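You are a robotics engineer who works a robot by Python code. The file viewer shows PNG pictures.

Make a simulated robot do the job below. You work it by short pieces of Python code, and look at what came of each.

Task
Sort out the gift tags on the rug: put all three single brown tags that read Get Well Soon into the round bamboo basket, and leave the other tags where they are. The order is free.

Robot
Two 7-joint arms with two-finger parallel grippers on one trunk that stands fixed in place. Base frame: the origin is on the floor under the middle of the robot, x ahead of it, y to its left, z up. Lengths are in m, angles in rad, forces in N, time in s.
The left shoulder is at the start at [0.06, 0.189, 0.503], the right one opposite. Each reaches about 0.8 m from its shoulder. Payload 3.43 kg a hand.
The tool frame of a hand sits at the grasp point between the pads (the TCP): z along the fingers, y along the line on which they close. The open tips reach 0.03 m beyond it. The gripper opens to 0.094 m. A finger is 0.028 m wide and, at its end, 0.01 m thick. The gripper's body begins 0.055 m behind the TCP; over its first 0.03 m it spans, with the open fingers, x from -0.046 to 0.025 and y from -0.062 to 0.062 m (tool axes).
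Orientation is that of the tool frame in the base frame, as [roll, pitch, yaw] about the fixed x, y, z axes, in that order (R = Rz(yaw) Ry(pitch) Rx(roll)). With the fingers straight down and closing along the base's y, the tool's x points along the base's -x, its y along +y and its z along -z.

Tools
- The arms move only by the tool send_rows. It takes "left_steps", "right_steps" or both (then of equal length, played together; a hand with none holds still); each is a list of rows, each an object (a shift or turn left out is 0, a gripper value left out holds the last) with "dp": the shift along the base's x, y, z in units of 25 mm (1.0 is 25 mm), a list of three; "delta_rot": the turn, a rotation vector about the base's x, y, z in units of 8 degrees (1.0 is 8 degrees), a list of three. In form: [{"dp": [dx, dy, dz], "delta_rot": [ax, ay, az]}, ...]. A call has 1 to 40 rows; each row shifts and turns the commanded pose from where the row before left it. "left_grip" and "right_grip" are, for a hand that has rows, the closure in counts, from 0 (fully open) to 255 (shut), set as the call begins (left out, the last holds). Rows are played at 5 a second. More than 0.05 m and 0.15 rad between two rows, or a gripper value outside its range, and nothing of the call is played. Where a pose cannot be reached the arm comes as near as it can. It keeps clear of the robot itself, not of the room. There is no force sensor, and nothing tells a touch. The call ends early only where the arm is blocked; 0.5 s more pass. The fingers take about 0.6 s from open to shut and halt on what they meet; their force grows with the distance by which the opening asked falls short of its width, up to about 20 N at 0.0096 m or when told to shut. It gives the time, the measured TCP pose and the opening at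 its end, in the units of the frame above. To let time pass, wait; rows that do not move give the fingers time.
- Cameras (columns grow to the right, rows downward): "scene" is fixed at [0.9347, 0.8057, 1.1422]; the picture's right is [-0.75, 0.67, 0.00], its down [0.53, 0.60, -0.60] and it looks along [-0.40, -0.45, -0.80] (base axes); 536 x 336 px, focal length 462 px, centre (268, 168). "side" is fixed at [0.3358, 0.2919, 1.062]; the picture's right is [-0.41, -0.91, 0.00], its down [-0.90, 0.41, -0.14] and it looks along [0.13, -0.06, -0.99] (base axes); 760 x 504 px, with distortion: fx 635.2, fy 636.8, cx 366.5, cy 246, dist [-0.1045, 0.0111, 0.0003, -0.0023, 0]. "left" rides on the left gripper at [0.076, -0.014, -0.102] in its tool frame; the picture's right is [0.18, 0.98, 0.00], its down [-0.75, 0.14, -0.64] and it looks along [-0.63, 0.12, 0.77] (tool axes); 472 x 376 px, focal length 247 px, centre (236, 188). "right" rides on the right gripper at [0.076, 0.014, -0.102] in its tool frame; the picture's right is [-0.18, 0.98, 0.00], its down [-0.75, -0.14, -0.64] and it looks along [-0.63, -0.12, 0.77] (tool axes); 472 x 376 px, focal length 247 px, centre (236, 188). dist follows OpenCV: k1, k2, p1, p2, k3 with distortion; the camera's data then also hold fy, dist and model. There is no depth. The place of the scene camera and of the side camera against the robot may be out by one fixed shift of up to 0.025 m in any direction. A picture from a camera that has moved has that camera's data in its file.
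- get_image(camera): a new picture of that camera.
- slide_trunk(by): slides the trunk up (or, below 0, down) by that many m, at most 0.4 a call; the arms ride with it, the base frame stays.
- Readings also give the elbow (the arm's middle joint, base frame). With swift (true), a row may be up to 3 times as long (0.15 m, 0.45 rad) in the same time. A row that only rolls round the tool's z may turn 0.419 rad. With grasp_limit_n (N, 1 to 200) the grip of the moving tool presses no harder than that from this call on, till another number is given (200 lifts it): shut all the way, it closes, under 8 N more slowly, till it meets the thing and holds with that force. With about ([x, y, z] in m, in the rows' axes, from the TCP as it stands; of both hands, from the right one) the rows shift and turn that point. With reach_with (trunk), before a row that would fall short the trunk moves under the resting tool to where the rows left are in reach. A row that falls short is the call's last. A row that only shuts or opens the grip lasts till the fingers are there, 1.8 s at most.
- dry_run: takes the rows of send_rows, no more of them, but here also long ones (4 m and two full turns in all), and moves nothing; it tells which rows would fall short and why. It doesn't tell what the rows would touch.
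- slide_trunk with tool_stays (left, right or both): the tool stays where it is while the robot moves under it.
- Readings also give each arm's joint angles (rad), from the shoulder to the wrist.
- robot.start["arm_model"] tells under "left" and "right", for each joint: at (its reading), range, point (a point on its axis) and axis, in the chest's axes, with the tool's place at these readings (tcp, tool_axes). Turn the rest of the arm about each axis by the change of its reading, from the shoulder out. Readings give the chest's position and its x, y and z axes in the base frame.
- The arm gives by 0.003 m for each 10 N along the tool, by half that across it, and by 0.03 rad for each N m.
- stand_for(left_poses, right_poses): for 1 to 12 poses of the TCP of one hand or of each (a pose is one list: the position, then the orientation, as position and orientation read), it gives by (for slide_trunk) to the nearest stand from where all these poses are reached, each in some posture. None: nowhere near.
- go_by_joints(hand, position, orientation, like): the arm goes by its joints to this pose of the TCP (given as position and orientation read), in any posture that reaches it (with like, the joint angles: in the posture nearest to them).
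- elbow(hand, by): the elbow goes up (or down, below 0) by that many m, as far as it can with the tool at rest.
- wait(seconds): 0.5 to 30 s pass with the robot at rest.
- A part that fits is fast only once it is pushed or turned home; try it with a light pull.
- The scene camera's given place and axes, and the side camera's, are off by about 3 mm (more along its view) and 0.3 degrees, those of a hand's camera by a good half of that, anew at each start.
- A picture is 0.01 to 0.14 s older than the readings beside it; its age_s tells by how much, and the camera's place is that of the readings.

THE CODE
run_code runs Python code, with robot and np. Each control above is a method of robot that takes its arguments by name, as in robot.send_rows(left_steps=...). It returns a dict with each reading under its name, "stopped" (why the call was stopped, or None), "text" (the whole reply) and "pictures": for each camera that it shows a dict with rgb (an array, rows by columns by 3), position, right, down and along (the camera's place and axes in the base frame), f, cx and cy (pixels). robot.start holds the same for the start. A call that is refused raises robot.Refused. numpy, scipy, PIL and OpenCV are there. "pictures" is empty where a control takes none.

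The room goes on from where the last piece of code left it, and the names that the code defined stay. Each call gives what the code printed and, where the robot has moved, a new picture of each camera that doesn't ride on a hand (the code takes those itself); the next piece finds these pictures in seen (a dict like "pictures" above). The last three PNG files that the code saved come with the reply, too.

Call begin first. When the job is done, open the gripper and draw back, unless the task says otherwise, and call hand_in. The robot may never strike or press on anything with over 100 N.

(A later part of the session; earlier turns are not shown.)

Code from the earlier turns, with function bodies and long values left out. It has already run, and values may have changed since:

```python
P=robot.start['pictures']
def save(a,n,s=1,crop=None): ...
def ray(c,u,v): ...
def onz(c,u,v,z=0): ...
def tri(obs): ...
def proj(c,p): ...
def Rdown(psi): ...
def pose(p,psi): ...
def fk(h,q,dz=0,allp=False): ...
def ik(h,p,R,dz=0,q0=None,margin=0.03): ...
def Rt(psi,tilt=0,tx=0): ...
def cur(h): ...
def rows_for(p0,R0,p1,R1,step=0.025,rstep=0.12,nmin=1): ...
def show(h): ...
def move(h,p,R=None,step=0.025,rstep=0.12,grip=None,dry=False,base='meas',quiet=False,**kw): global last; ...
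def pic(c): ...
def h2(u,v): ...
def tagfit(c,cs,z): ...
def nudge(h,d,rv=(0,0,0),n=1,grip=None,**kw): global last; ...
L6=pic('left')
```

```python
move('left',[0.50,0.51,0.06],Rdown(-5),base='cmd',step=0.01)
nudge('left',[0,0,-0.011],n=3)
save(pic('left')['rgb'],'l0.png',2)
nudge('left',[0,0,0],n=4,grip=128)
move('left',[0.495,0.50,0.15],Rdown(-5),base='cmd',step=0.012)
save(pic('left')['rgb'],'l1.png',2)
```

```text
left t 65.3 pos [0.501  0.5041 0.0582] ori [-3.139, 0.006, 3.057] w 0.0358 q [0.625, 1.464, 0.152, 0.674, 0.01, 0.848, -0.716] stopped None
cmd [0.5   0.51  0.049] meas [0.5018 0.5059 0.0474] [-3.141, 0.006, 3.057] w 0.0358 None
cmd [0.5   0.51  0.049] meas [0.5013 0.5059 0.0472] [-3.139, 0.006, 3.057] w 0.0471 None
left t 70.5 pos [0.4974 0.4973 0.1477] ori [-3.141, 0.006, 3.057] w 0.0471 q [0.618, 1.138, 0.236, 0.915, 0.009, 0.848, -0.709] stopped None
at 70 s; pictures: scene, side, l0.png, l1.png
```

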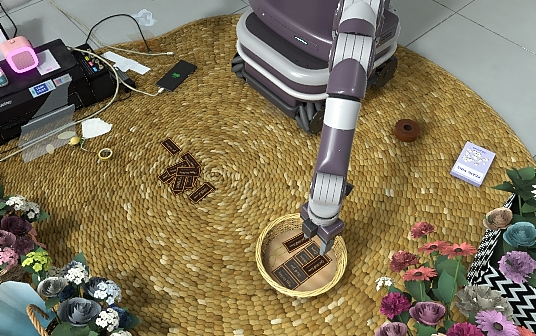

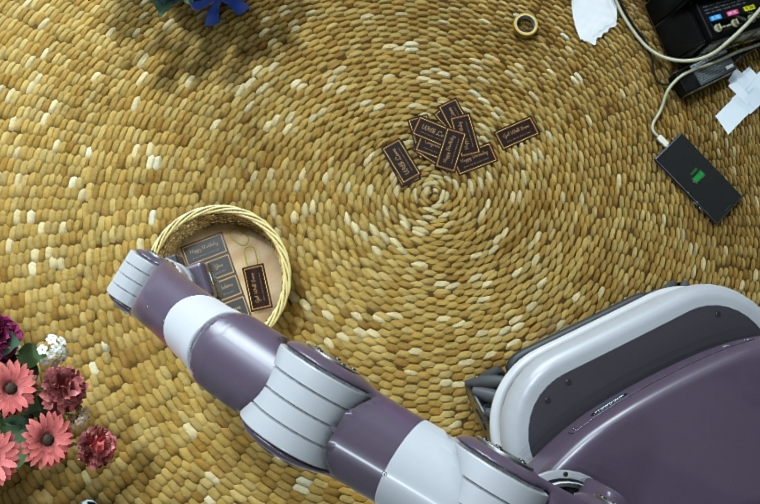

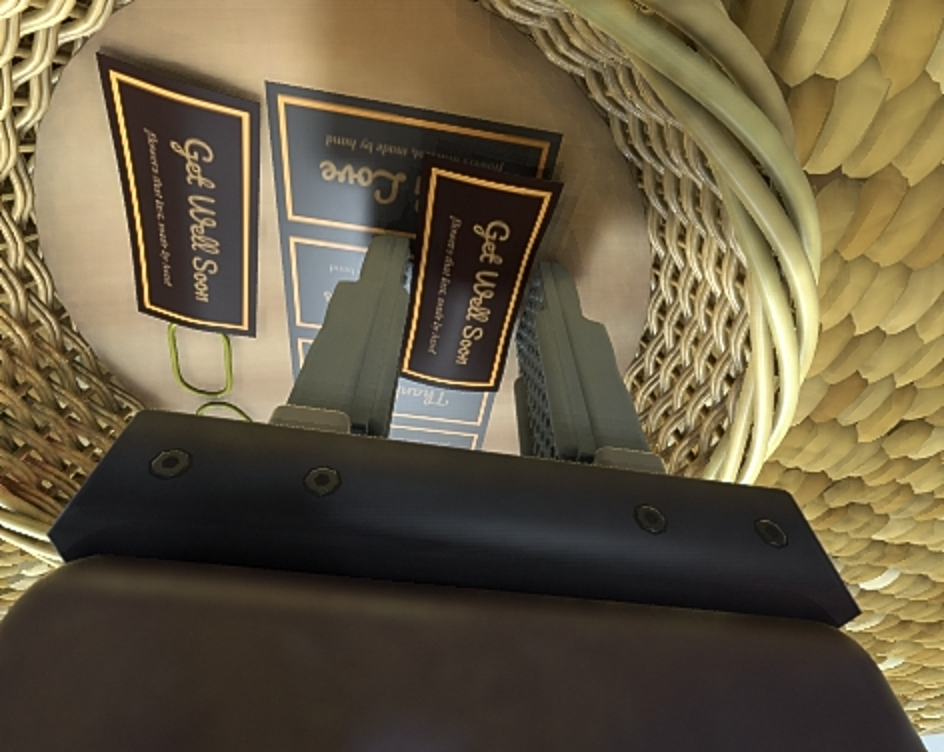

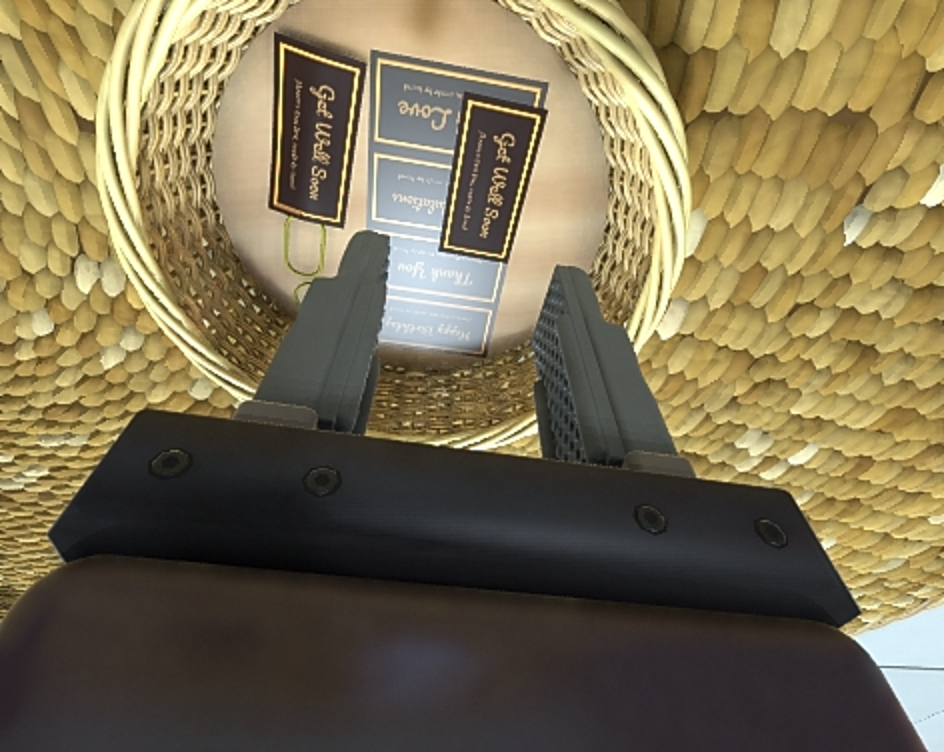

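```python
for p in ([.553,-.082,.037],[.553,-.074,.037],[.553,-.07,.037],[.553,-.074,.06]):
  for tl in (0,-2,-4):
    R=Rt(-89,tl)
    print(p,tl,*ik('left',np.array(p),R,-0.075,margin=0.01), robot.stand_for(left_poses=[list(p)+list(map(float,R.as_euler('xyz')))])['text'])
```

```text
[0.553, -0.082, 0.037] 0 [-0.5017  1.7585 -0.2143  0.6336  0.0001  0.9499 -1.0514] 0.002 0.014 by: None
[0.553, -0.082, 0.037] -2 [-0.4906  1.764  -0.2143  0.6225  0.0375  0.9499 -1.0839] 0.0004 0.003 by: None
[0.553, -0.082, 0.037] -4 [-0.4793  1.6607 -0.0238  0.5472  0.0769  0.9254 -1.119 ] 0.0 0.0 by: None
[0.553, -0.074, 0.037] 0 [-0.4891  1.7526 -0.2145  0.6484  0.0001  0.9499 -1.064 ] 0.0007 0.005 by: None
[0.553, -0.074, 0.037] -2 [-0.4778  1.6546 -0.0192  0.5521  0.0381  0.9377 -1.0975] 0.0 0.0 by: None
[0.553, -0.074, 0.037] -4 [-0.4664  1.6163  0.0144  0.5869  0.0794  0.8928 -1.1355] 0.0 0.0 by: None
[0.553, -0.07, 0.037] 0 [-0.4828  1.7491 -0.2135  0.6551  0.0001  0.9499 -1.0703] 0.0001 0.001 by: None
[0.553, -0.07, 0.037] -2 [-0.4714  1.6309  0.0032  0.5701  0.0388  0.9213 -1.1048] 0.0 0.0 by: None
[0.553, -0.07, 0.037] -4 [-0.4599  1.6033  0.0138  0.6185  0.0808  0.8754 -1.1439] 0.0 0.0 by: None
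[0.553, -0.074, 0.06] 0 [-0.4891  1.5934 -0.049   0.6472  0.0001  0.9499 -1.064 ] 0.0 0.0 by: None
[0.553, -0.074, 0.06] -2 [-0.4778  1.5318  0.0511  0.6244  0.0387  0.9179 -1.0985] 0.0 0.0 by: None
[0.553, -0.074, 0.06] -4 [-0.4664  1.5058  0.067   0.6603  0.0804  0.8774 -1.137 ] 0.0 0.0 by: None
at 70 s; pictures: scene, side
```

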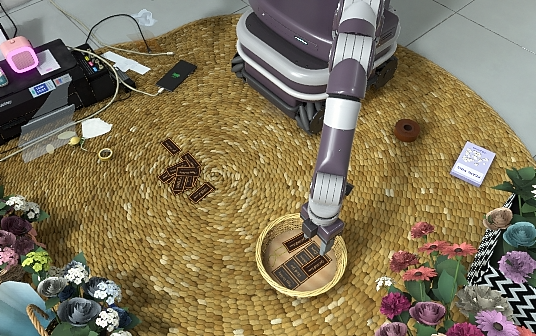

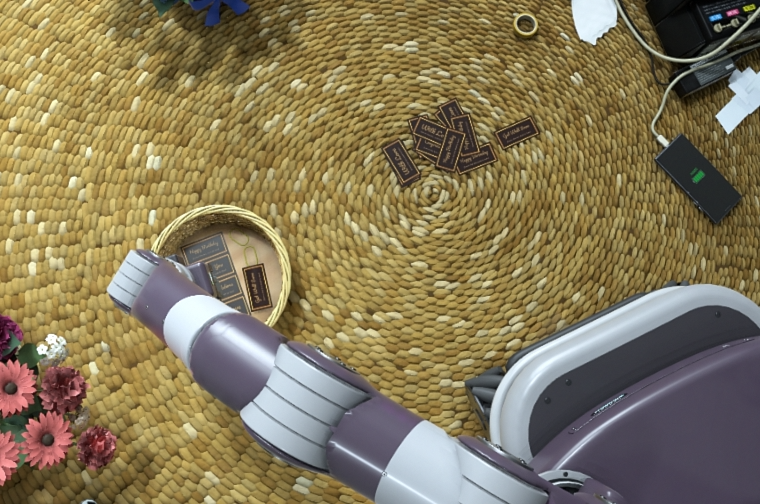

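```python
move('left',[0.47,0.25,0.16],Rdown(-45),base='cmd',grip=90)
move('left',[0.52,-0.04,0.12],Rdown(-89),base='cmd',dry=True)
move('left',[0.52,-0.04,0.12],Rdown(-89),base='cmd')
L7=pic('left');save(L7['rgb'],'l1.png',2)
```

```text
left t 73.2 pos [0.4694 0.2508 0.1577] ori [-3.137, 0.002, 2.352] w 0.0611 q [0.148, 0.688, 0.52, 1.466, 0.009, 0.469, -0.949] stopped None
every row is in reach
left t 75.9 pos [ 0.5208 -0.0437  0.1204] ori [-3.139, 0.003, 1.587] w 0.0611 q [-0.466, 1.124, 0.295, 0.97, 0.007, 0.75, -1.094] stopped None
at 76 s; pictures: scene, side, l1.png
```

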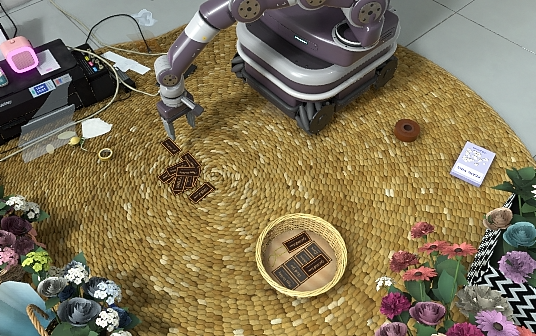

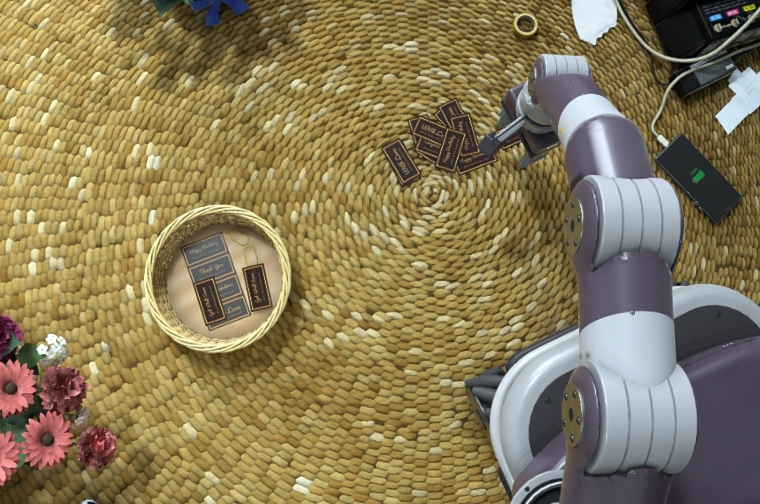

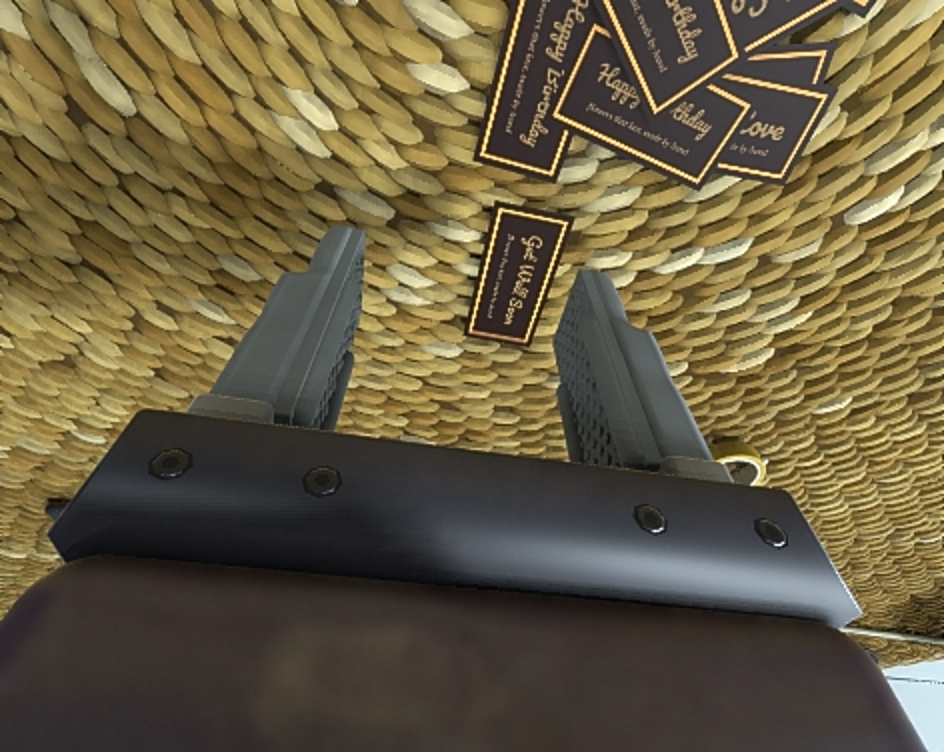

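```python
tagfit(L7,[(496,200),(575,218),(532,347),(463,336)],0.008)
for y in(-0.08,-0.072):
  for tl in (0,-2,-4,-6):
    print(y,tl,end=': ');move('left',[0.552,y,0.036],Rt(-89,tl),base='cmd',dry=True)
```

```text
0.008 [ 0.5495 -0.0791  0.008 ] [0.0363 0.0729 0.0378 0.074 ] -89.8
-0.08 0: left hand would fall short: row 4 (row 4: joint 6 at its end (1 is at the shoulder); short by 0.011 m and 0.0 rad; no clear posture reaches the last pose from here; it does with the tool turned by [-0.175, -0.192, 0.0] rad about the base axes; with reach_with the robot looks for a place from which the rows are in reach)
-0.08 -2: left hand would fall short: row 4 (row 4: joint 6 at its end (1 is at the shoulder); short by 0.004 m and 0.0 rad; no clear posture reaches the last pose from here; it does with the tool turned by [0.0, -0.262, 0.017] rad about the base axes; with reach_with the robot looks for a place from which the rows are in reach)
-0.08 -4: every row is in reach
-0.08 -6: every row is in reach
-0.072 0: every row is in reach
-0.072 -2: every row is in reach
-0.072 -4: every row is in reach
-0.072 -6: every row is in reach
at 76 s; pictures: scene, side
```

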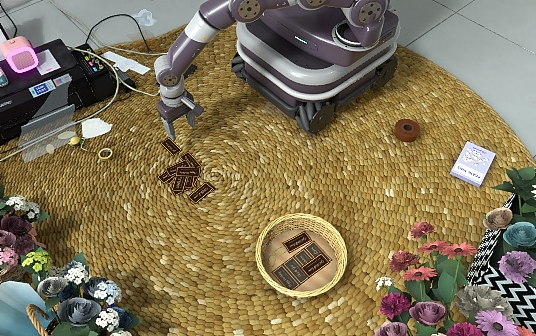

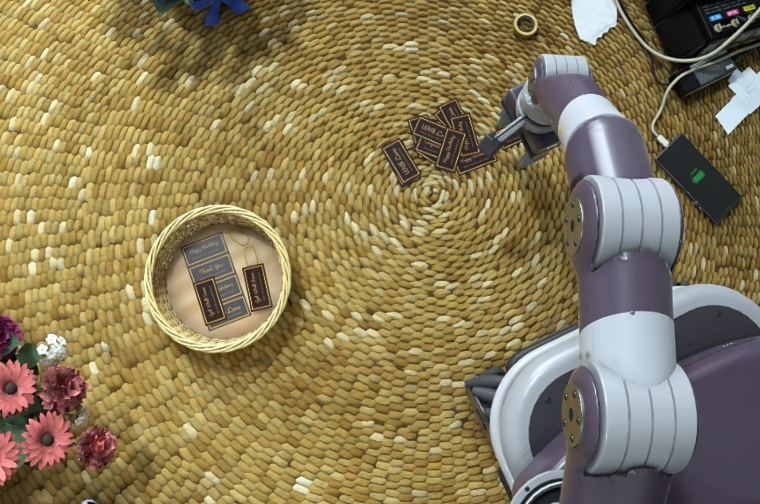

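```python
move('left',[0.5485,-0.070,0.053],Rt(-89.5,-0.7),base='cmd',step=0.012)
L8=pic('left');save(L8['rgb'],'l1.png',2)
```

```text
left t 77.7 pos [ 0.5481 -0.0726  0.0526] ori [-3.135, 0.012, 1.58] w 0.0611 q [-0.485, 1.602, 0.058, 0.534, 0.019, 0.944, -1.087] stopped None
at 78 s; pictures: scene, side, l1.png
```

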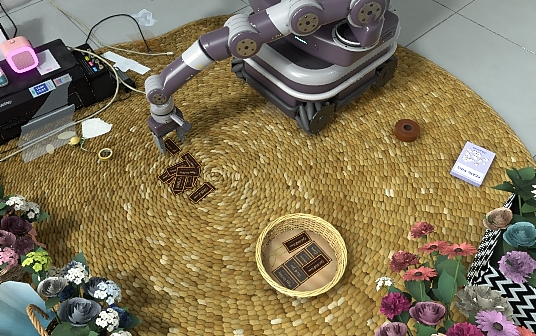

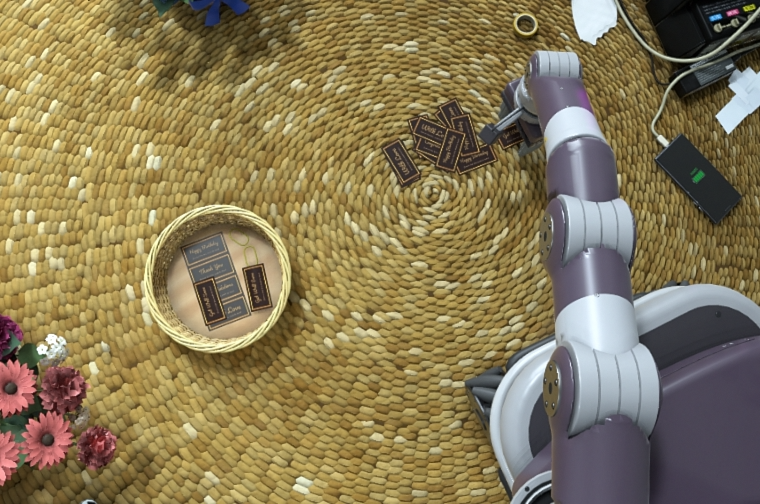

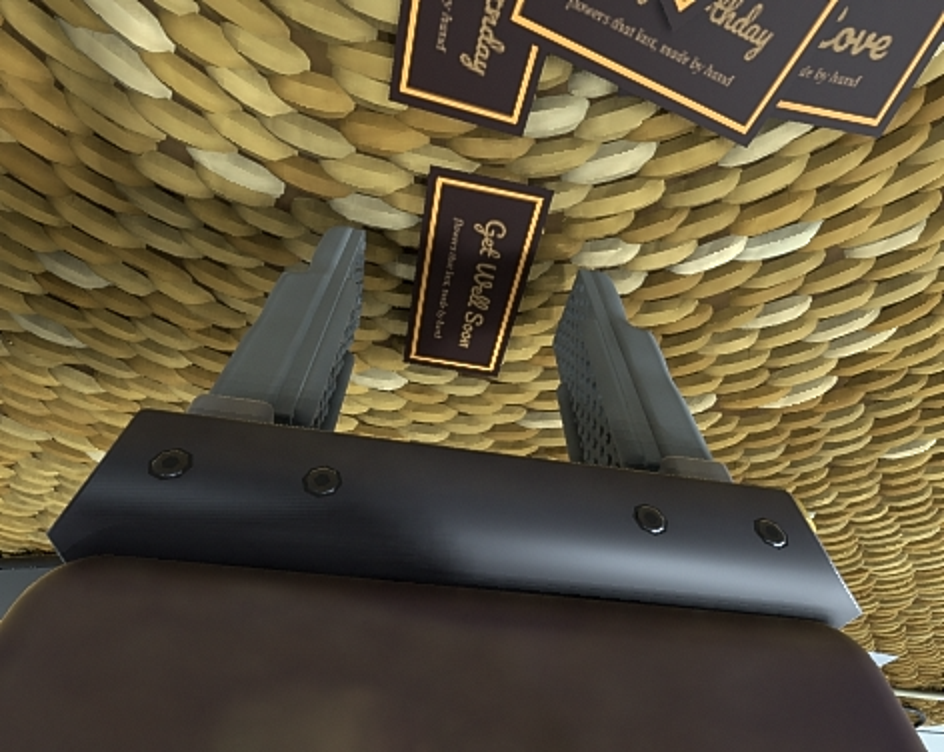

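```python
tagfit(L8,[(430,165),(554,191),(498,377),(404,362)],0.008)
move('left',[0.5485,-0.070,0.035],base='cmd',step=0.002,dry=True)
nudge('left',[0.0,0.0,-0.009],n=3)
for i in range(4): nudge('left',[0,0,-0.002])
show('left')
save(pic('left')['rgb'],'l0.png',2)
```

```text
0.008 [ 0.5498 -0.0803  0.008 ] [0.0369 0.0739 0.0369 0.0739] -89.9
every row is in reach
cmd [ 0.5485 -0.07    0.044 ] meas [ 0.5496 -0.0751  0.0433] [-3.137, 0.014, 1.58] w 0.0611 None
cmd [ 0.5485 -0.07    0.042 ] meas [ 0.5494 -0.0735  0.0419] [-3.137, 0.014, 1.58] w 0.0611 None
cmd [ 0.5485 -0.07    0.04  ] meas [ 0.5492 -0.0731  0.0396] [-3.135, 0.014, 1.58] w 0.0611 None
cmd [ 0.5485 -0.07    0.038 ] meas [ 0.5495 -0.0733  0.039 ] [-3.138, 0.016, 1.578] w 0.0609 None
cmd [ 0.5485 -0.07    0.036 ] meas [ 0.5506 -0.0737  0.0388] [-3.14, 0.014, 1.578] w 0.0609 None
left t 81.8 pos [ 0.5506 -0.0737  0.0388] ori [-3.14, 0.014, 1.578] w 0.0609 q [-0.487, 1.728, -0.058, 0.492, 0.016, 0.97, -1.084] stopped None
at 82 s; pictures: scene, side, l0.png
```

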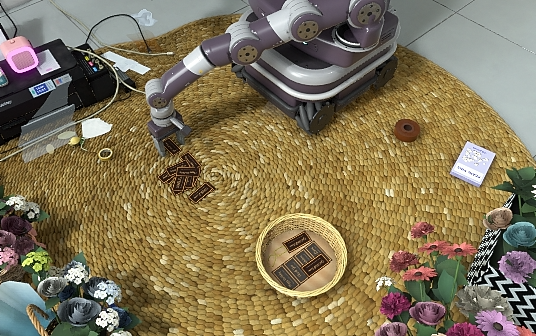

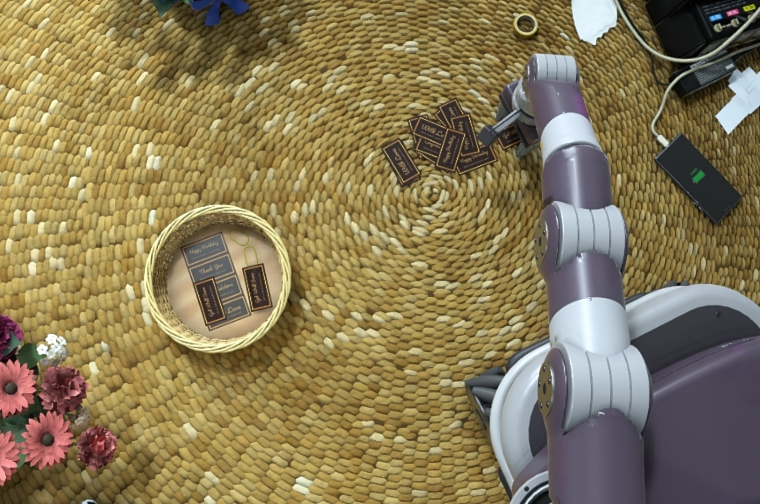

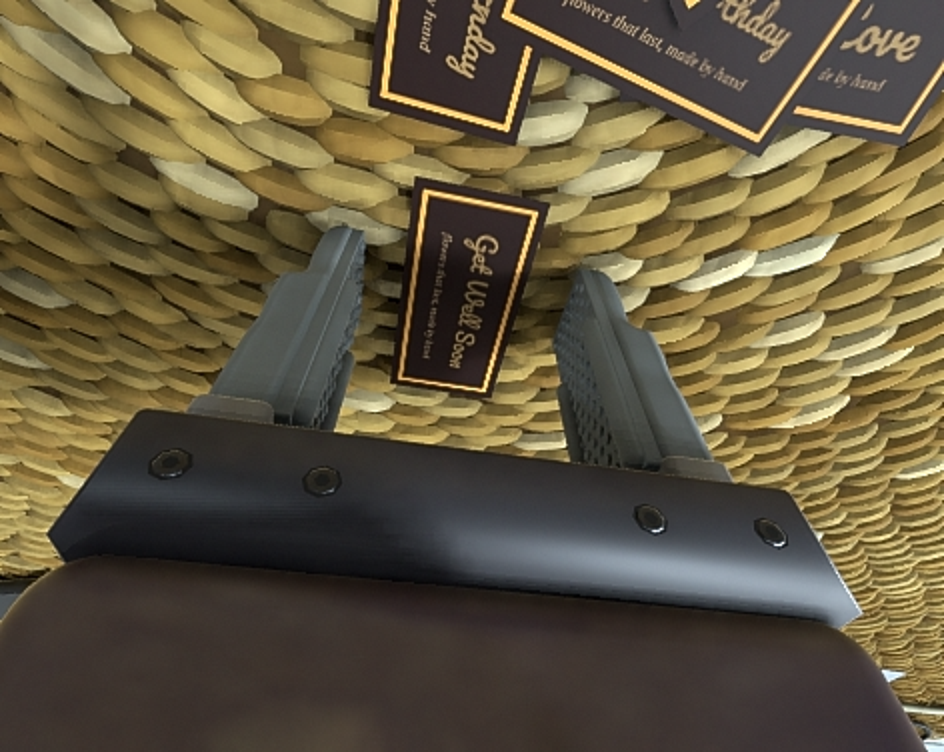

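```python
nudge('left',[0,0,0],n=3,grip=130)
nudge('left',[0,0,0],n=4,grip=165)
save(pic('left')['rgb'],'l0.png',2)
nudge('left',[0,0,0.012],n=4)
nudge('left',[-0.004,0,0.015],n=3)
save(pic('left')['rgb'],'l1.png',2)
```

```text
cmd [ 0.5485 -0.07    0.036 ] meas [ 0.5531 -0.0733  0.0379] [3.142, 0.019, 1.578] w 0.0467 None
cmd [ 0.5485 -0.07    0.036 ] meas [ 0.5509 -0.0743  0.0386] [3.141, 0.017, 1.578] w 0.0346 None
cmd [ 0.5485 -0.07    0.048 ] meas [ 0.5514 -0.0729  0.0459] [3.141, 0.017, 1.578] w 0.0339 None
cmd [ 0.5445 -0.07    0.063 ] meas [ 0.5469 -0.0743  0.0611] [3.141, 0.017, 1.578] w 0.0339 None
at 86 s; pictures: scene, side, l0.png, l1.png
```

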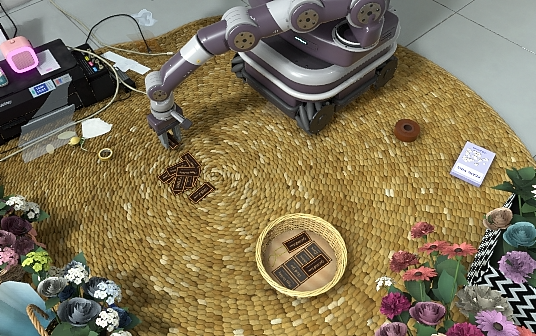

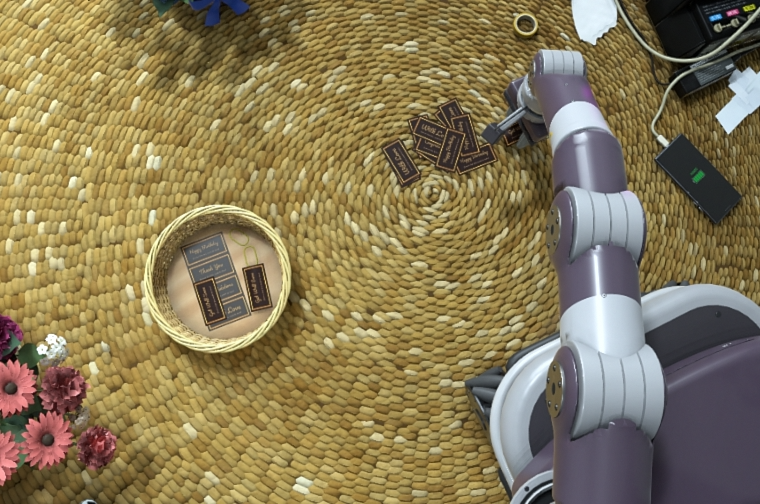

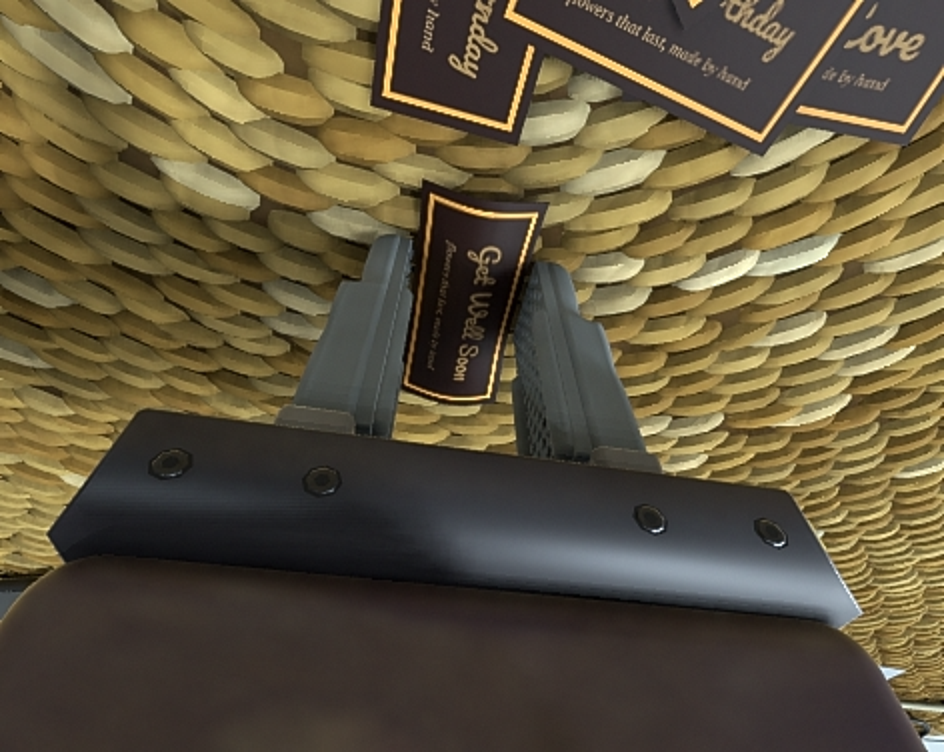

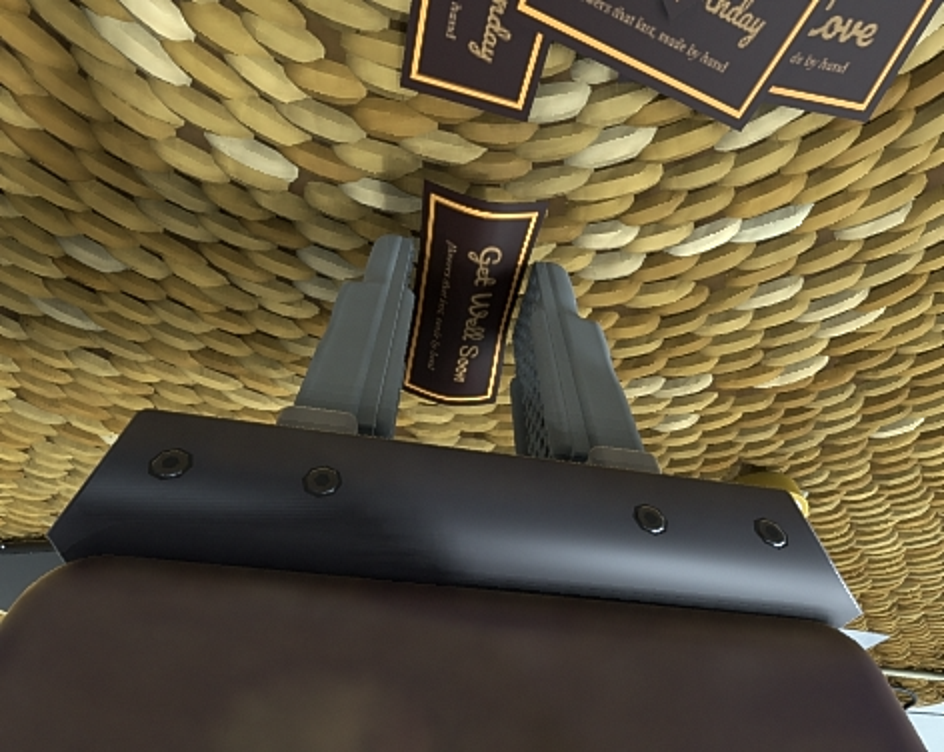

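```python
move('left',[0.46,-0.05,0.14],Rdown(-85),base='cmd',step=0.012)
move('left',[0.505,0.46,0.15],Rdown(-7),base='cmd',dry=True,step=0.015)
move('left',[0.505,0.46,0.15],Rdown(-7),base='cmd',step=0.015)
save(pic('left')['rgb'],'l1.png',2)
move('left',[0.515,0.467,0.05],Rdown(-7),base='cmd',dry=True,step=0.015)
```

```text
left t 88.4 pos [ 0.4635 -0.0542  0.1392] ori [-3.138, 0.001, 1.65] w 0.0339 q [-0.541, 0.991, 0.215, 1.358, 0.007, 0.576, -0.956] stopped None
every row is in reach
left t 96.5 pos [0.5087 0.4566 0.1474] ori [3.142, 0.002, 3.016] w 0.0332 q [0.541, 1.14, 0.134, 1.087, 0.002, 0.778, -0.67] stopped None
every row is in reach
at 97 s; pictures: scene, side, l1.png
```

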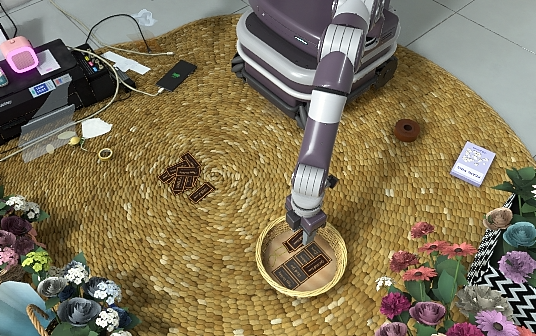

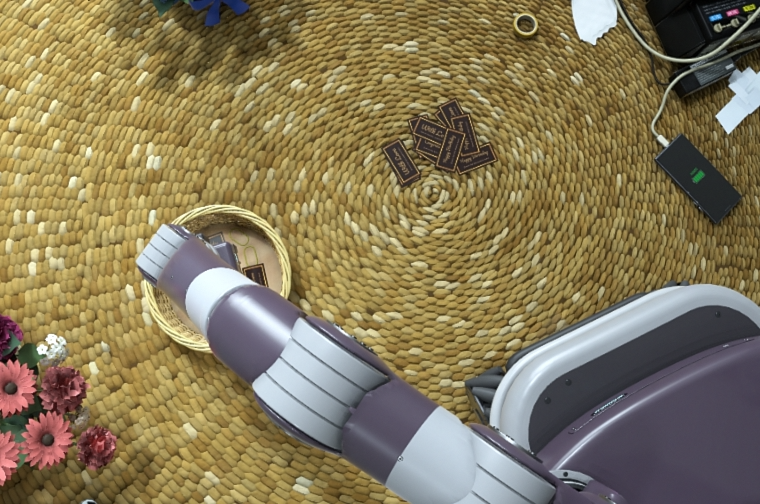

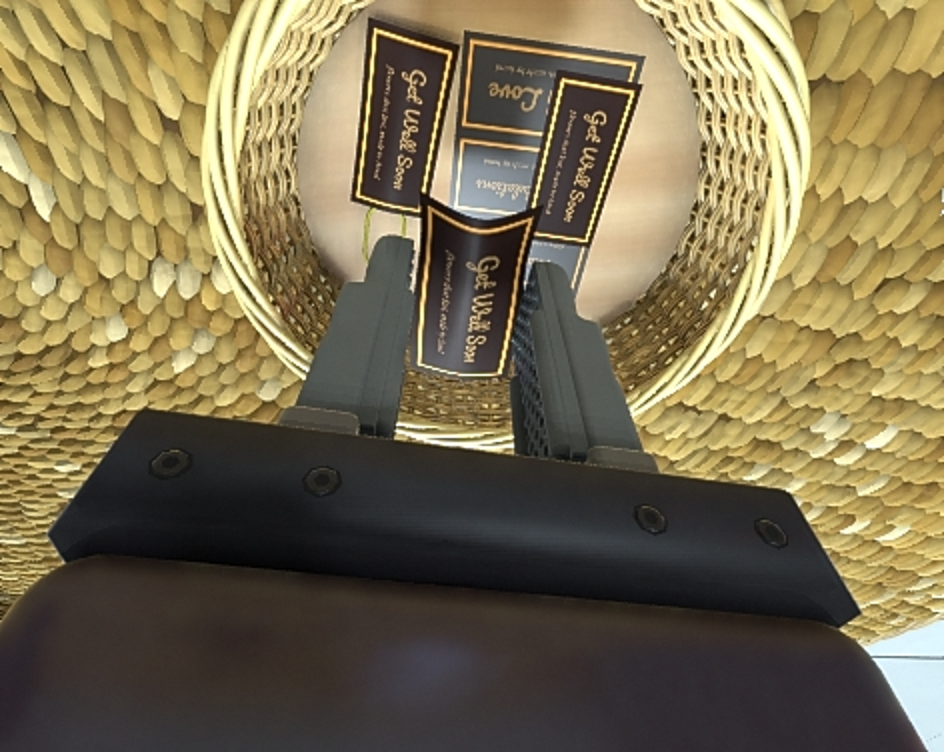

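```python
move('left',[0.508,0.467,0.08],Rdown(-7),base='cmd',step=0.008)
save(pic('left')['rgb'],'l0.png',2)
nudge('left',[0,0,-0.016],n=4)
save(pic('left')['rgb'],'l1.png',2)
```

```text
left t 98.7 pos [0.5118 0.4655 0.0781] ori [3.142, 0.0, 3.016] w 0.0332 q [0.552, 1.361, 0.112, 0.906, 0.002, 0.761, -0.681] stopped None
cmd [0.508 0.467 0.064] meas [0.5097 0.4637 0.0625] [-3.136, 0.007, 3.014] w 0.0332 None
at 100 s; pictures: scene, side, l0.png, l1.png
```

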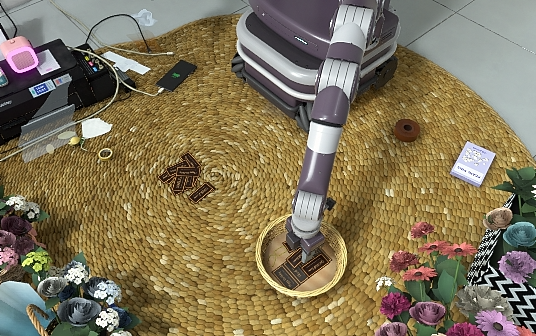

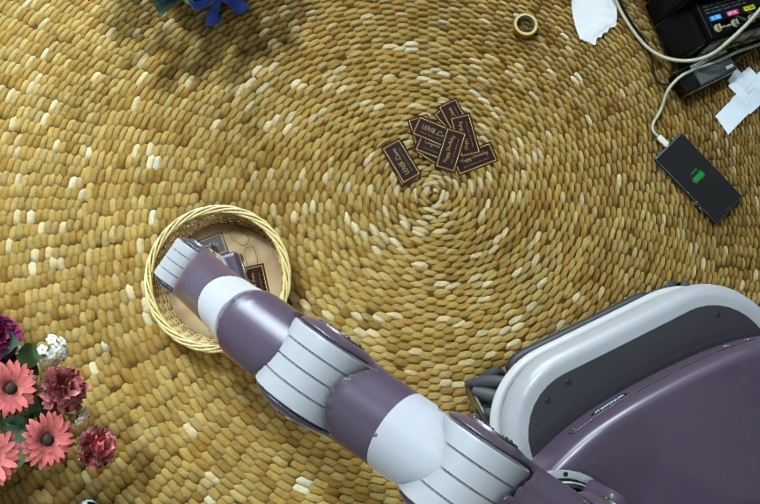

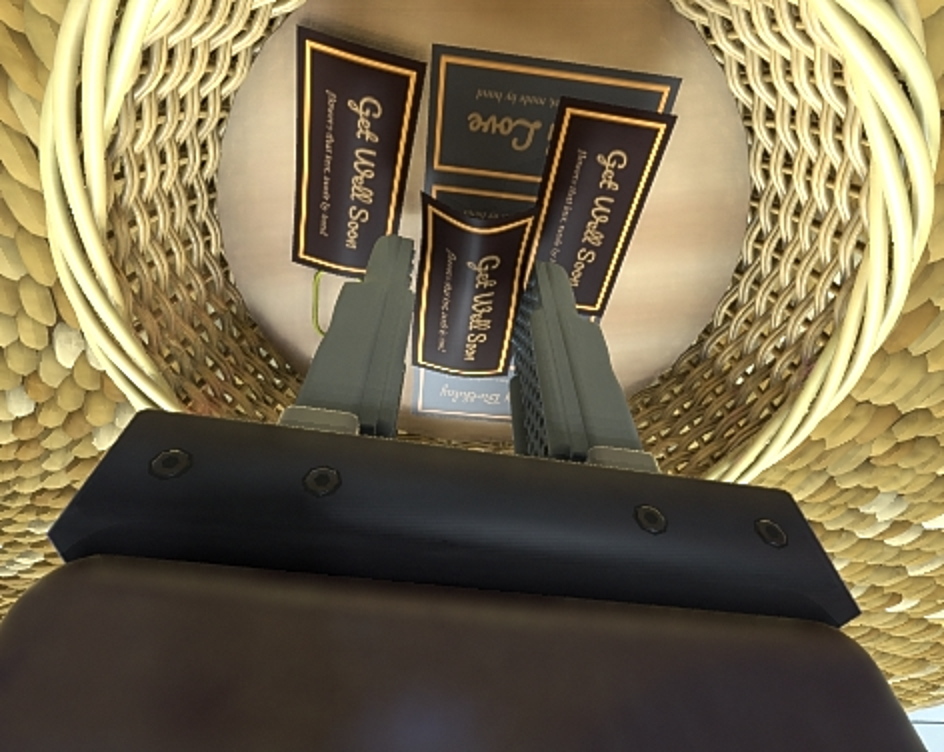

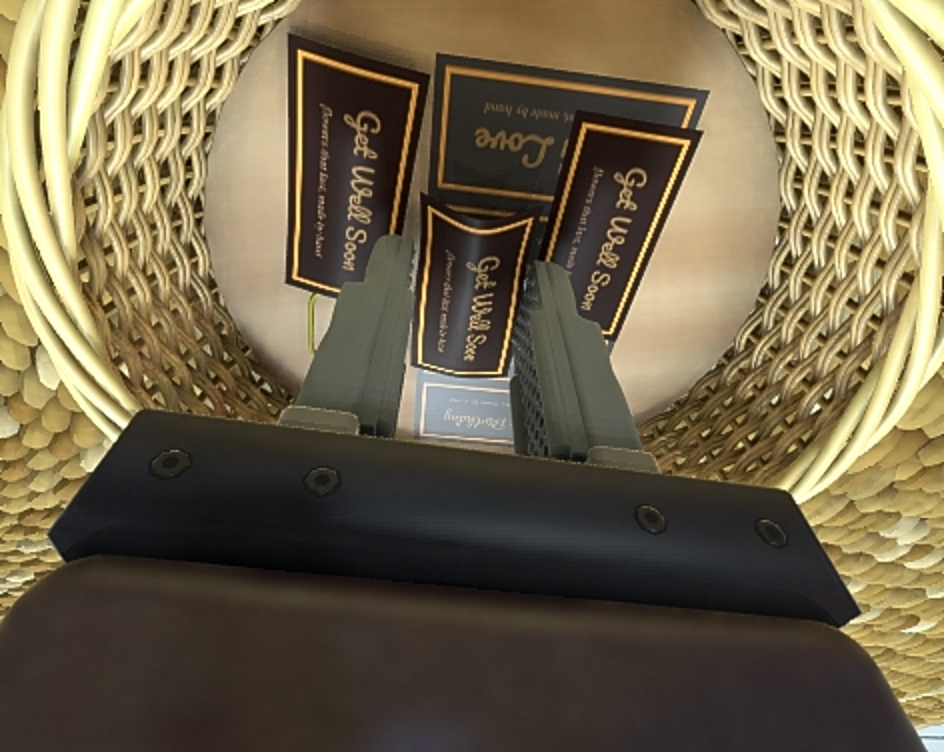

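```python
nudge('left',[0,0,-0.010],n=4)
save(pic('left')['rgb'],'l0.png',2)
nudge('left',[0,0,0],n=4,grip=128)
save(pic('left')['rgb'],'l1.png',2)
move('left',[0.505,0.463,0.15],Rdown(-7),base='cmd',step=0.012)
save(pic('left')['rgb'],'l2.png',2)
```

```text
cmd [0.508 0.467 0.054] meas [0.5103 0.4649 0.0529] [-3.136, 0.007, 3.014] w 0.0332 None
cmd [0.508 0.467 0.054] meas [0.51   0.4647 0.0524] [-3.136, 0.007, 3.014] w 0.0461 None
left t 104.3 pos [0.5053 0.4604 0.1502] ori [-3.136, 0.009, 3.014] w 0.0461 q [0.55, 1.127, 0.15, 1.079, 0.014, 0.78, -0.688] stopped None
at 104 s; pictures: scene, side, l0.png, l1.png, l2.png
```

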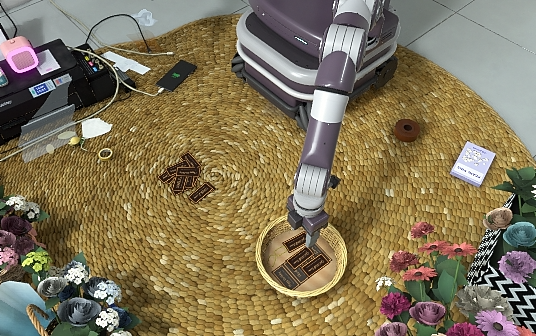

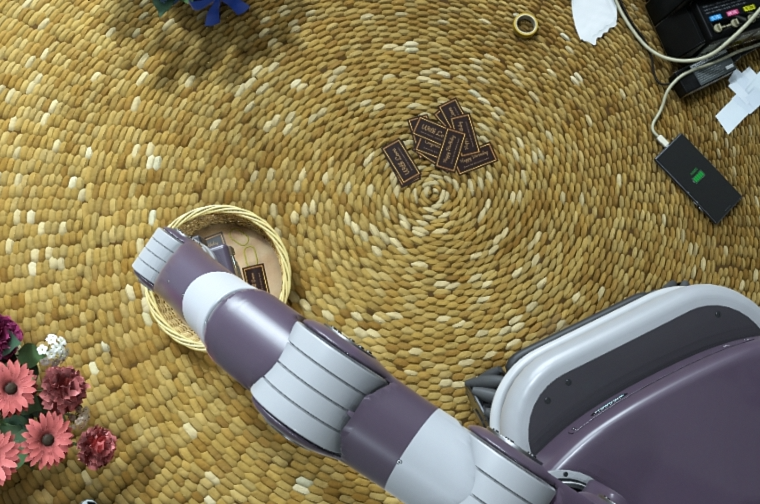

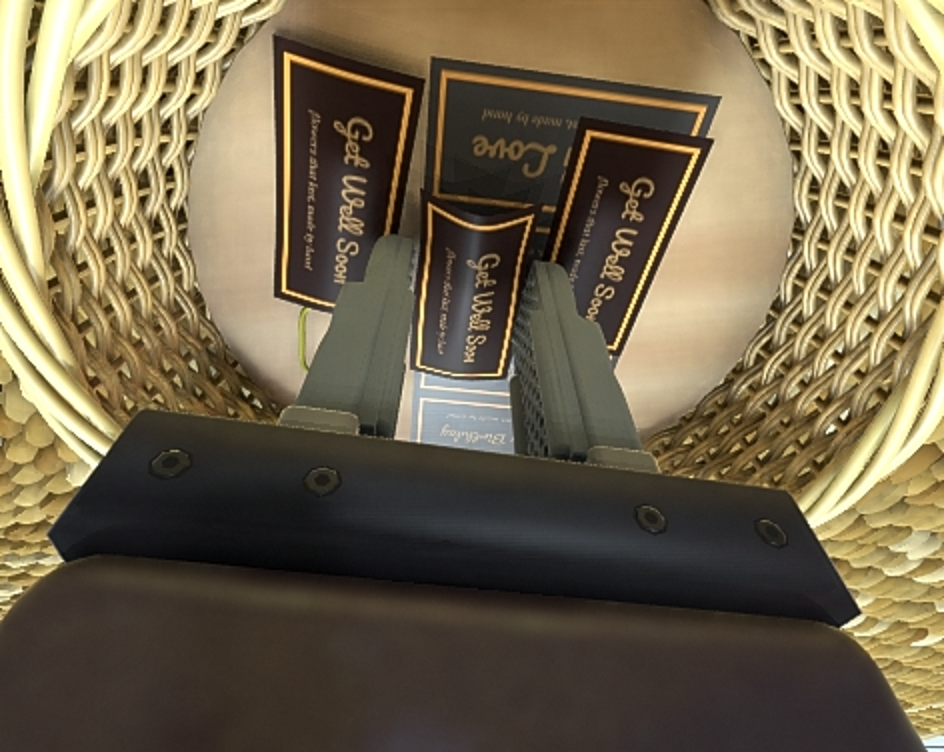

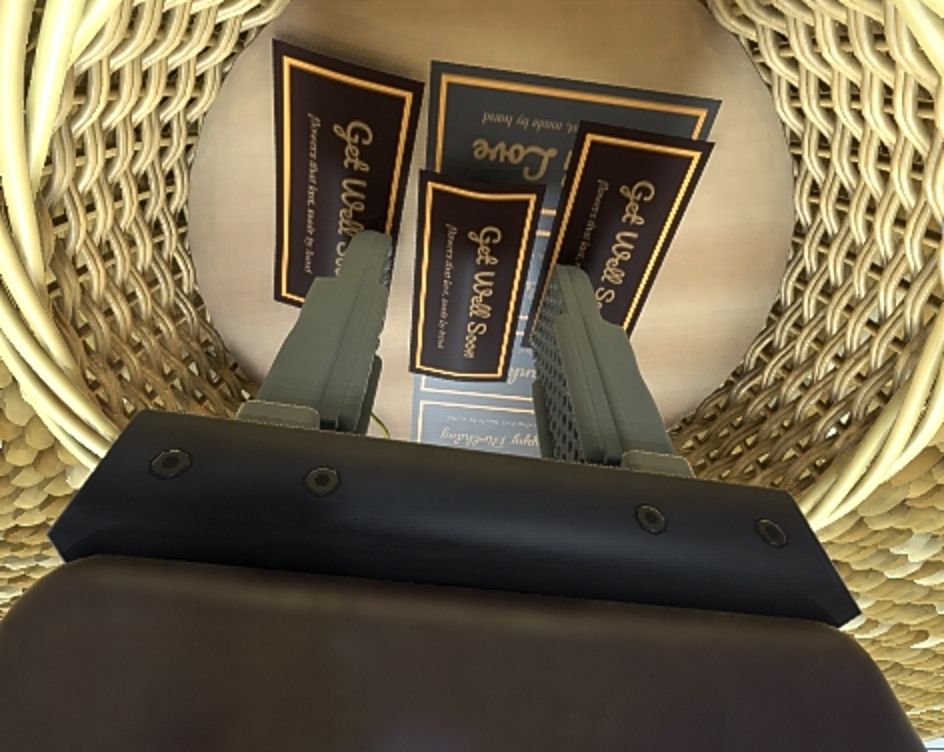

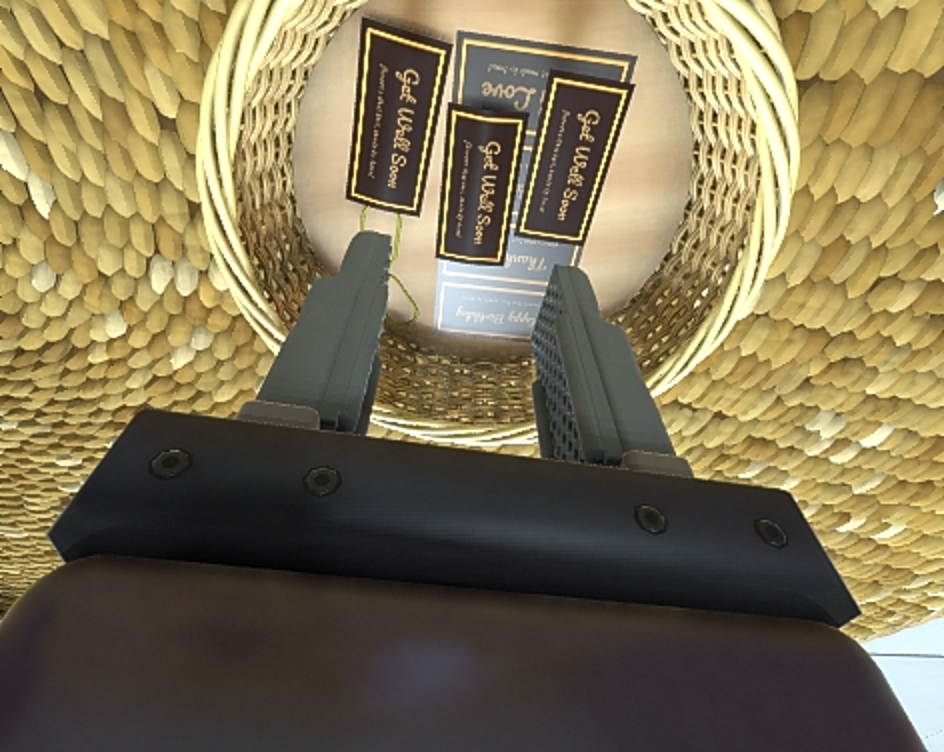

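```python
move('left',[0.46,0.36,0.26],Rdown(0),base='cmd')
move('left',[0.42,0.20,0.30],Rdown(0),base='cmd',grip=0)
last=robot.wait(seconds=2)
E=pic('side');F=pic('scene')
save(np.hstack([P['side']['rgb'][80:250,370:590],E['rgb'][80:250,370:590]]),'a.png',3)
save(np.hstack([P['scene']['rgb'][200:310,240:360],F['rgb'][200:310,240:360]]),'b.png',5)
save(pic('left')['rgb'],'l1.png',2)
```

```text
left t 106.3 pos [0.4634 0.3573 0.2573] ori [-3.138, 0.005, -3.141] w 0.0461 q [0.4, 0.607, 0.264, 1.569, 0.009, 0.698, -0.407] stopped None
left t 108.2 pos [0.4234 0.196  0.2984] ori [-3.139, 0.003, -3.139] w 0.094 q [0.021, 0.314, 0.323, 1.861, 0.002, 0.639, -0.021] stopped None
at 110 s; pictures: scene, side, a.png, b.png, l1.png
```

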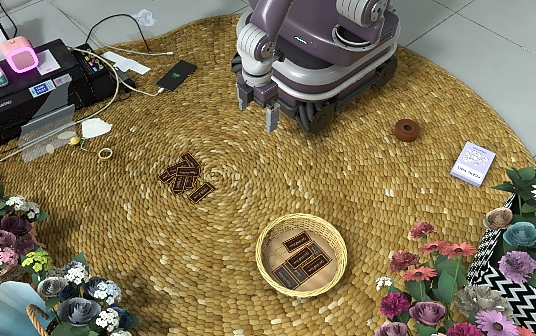

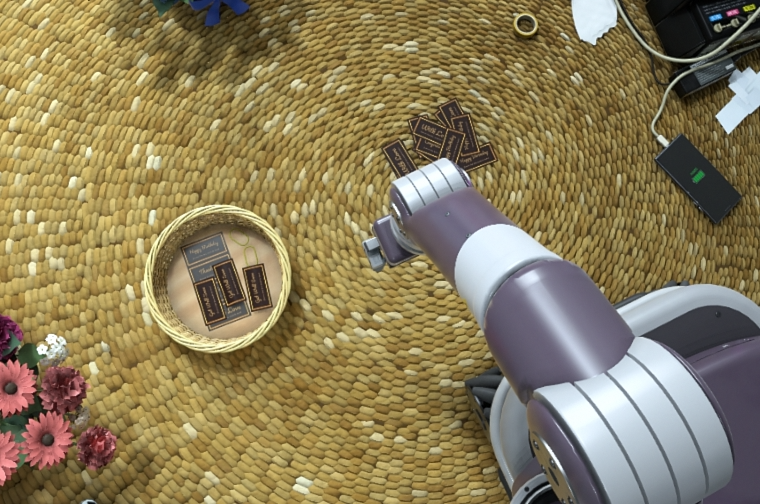

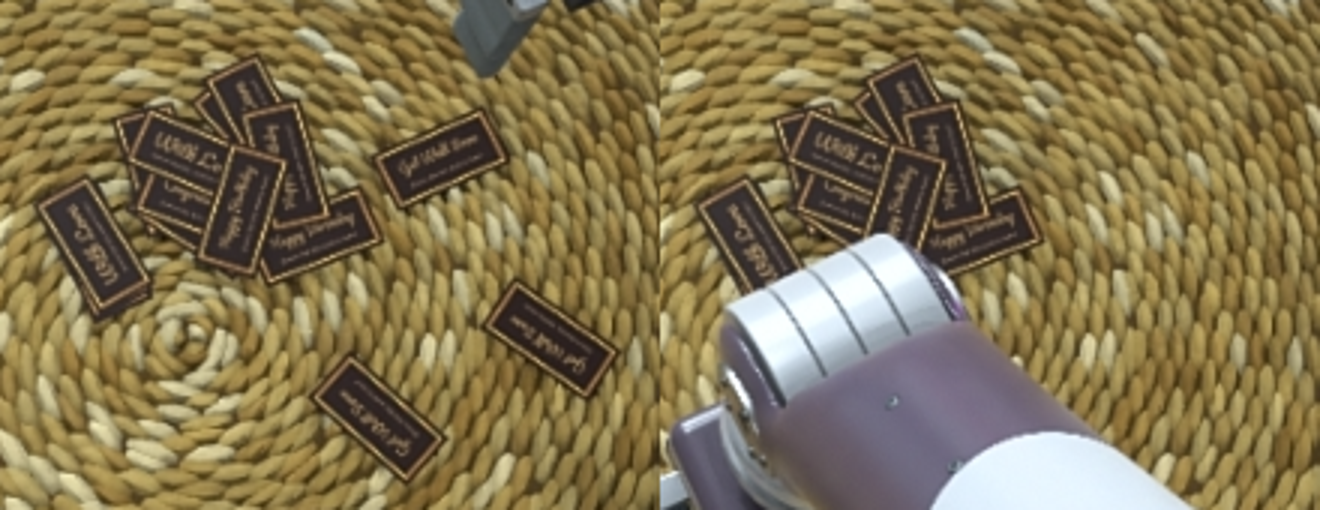

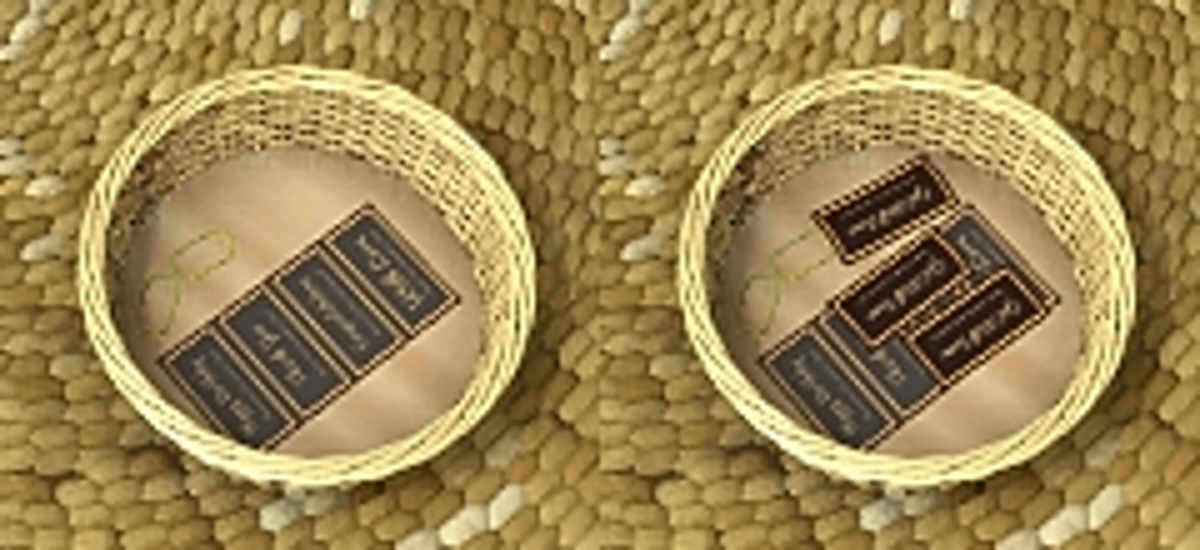

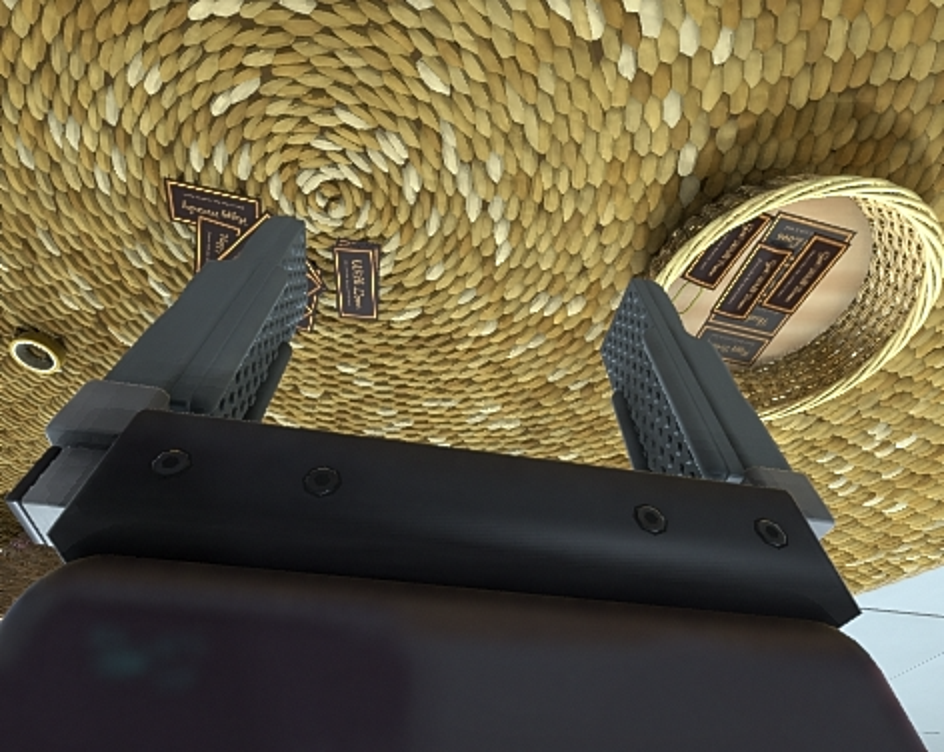

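Request:
hand_in()

```text
Handed in.
```

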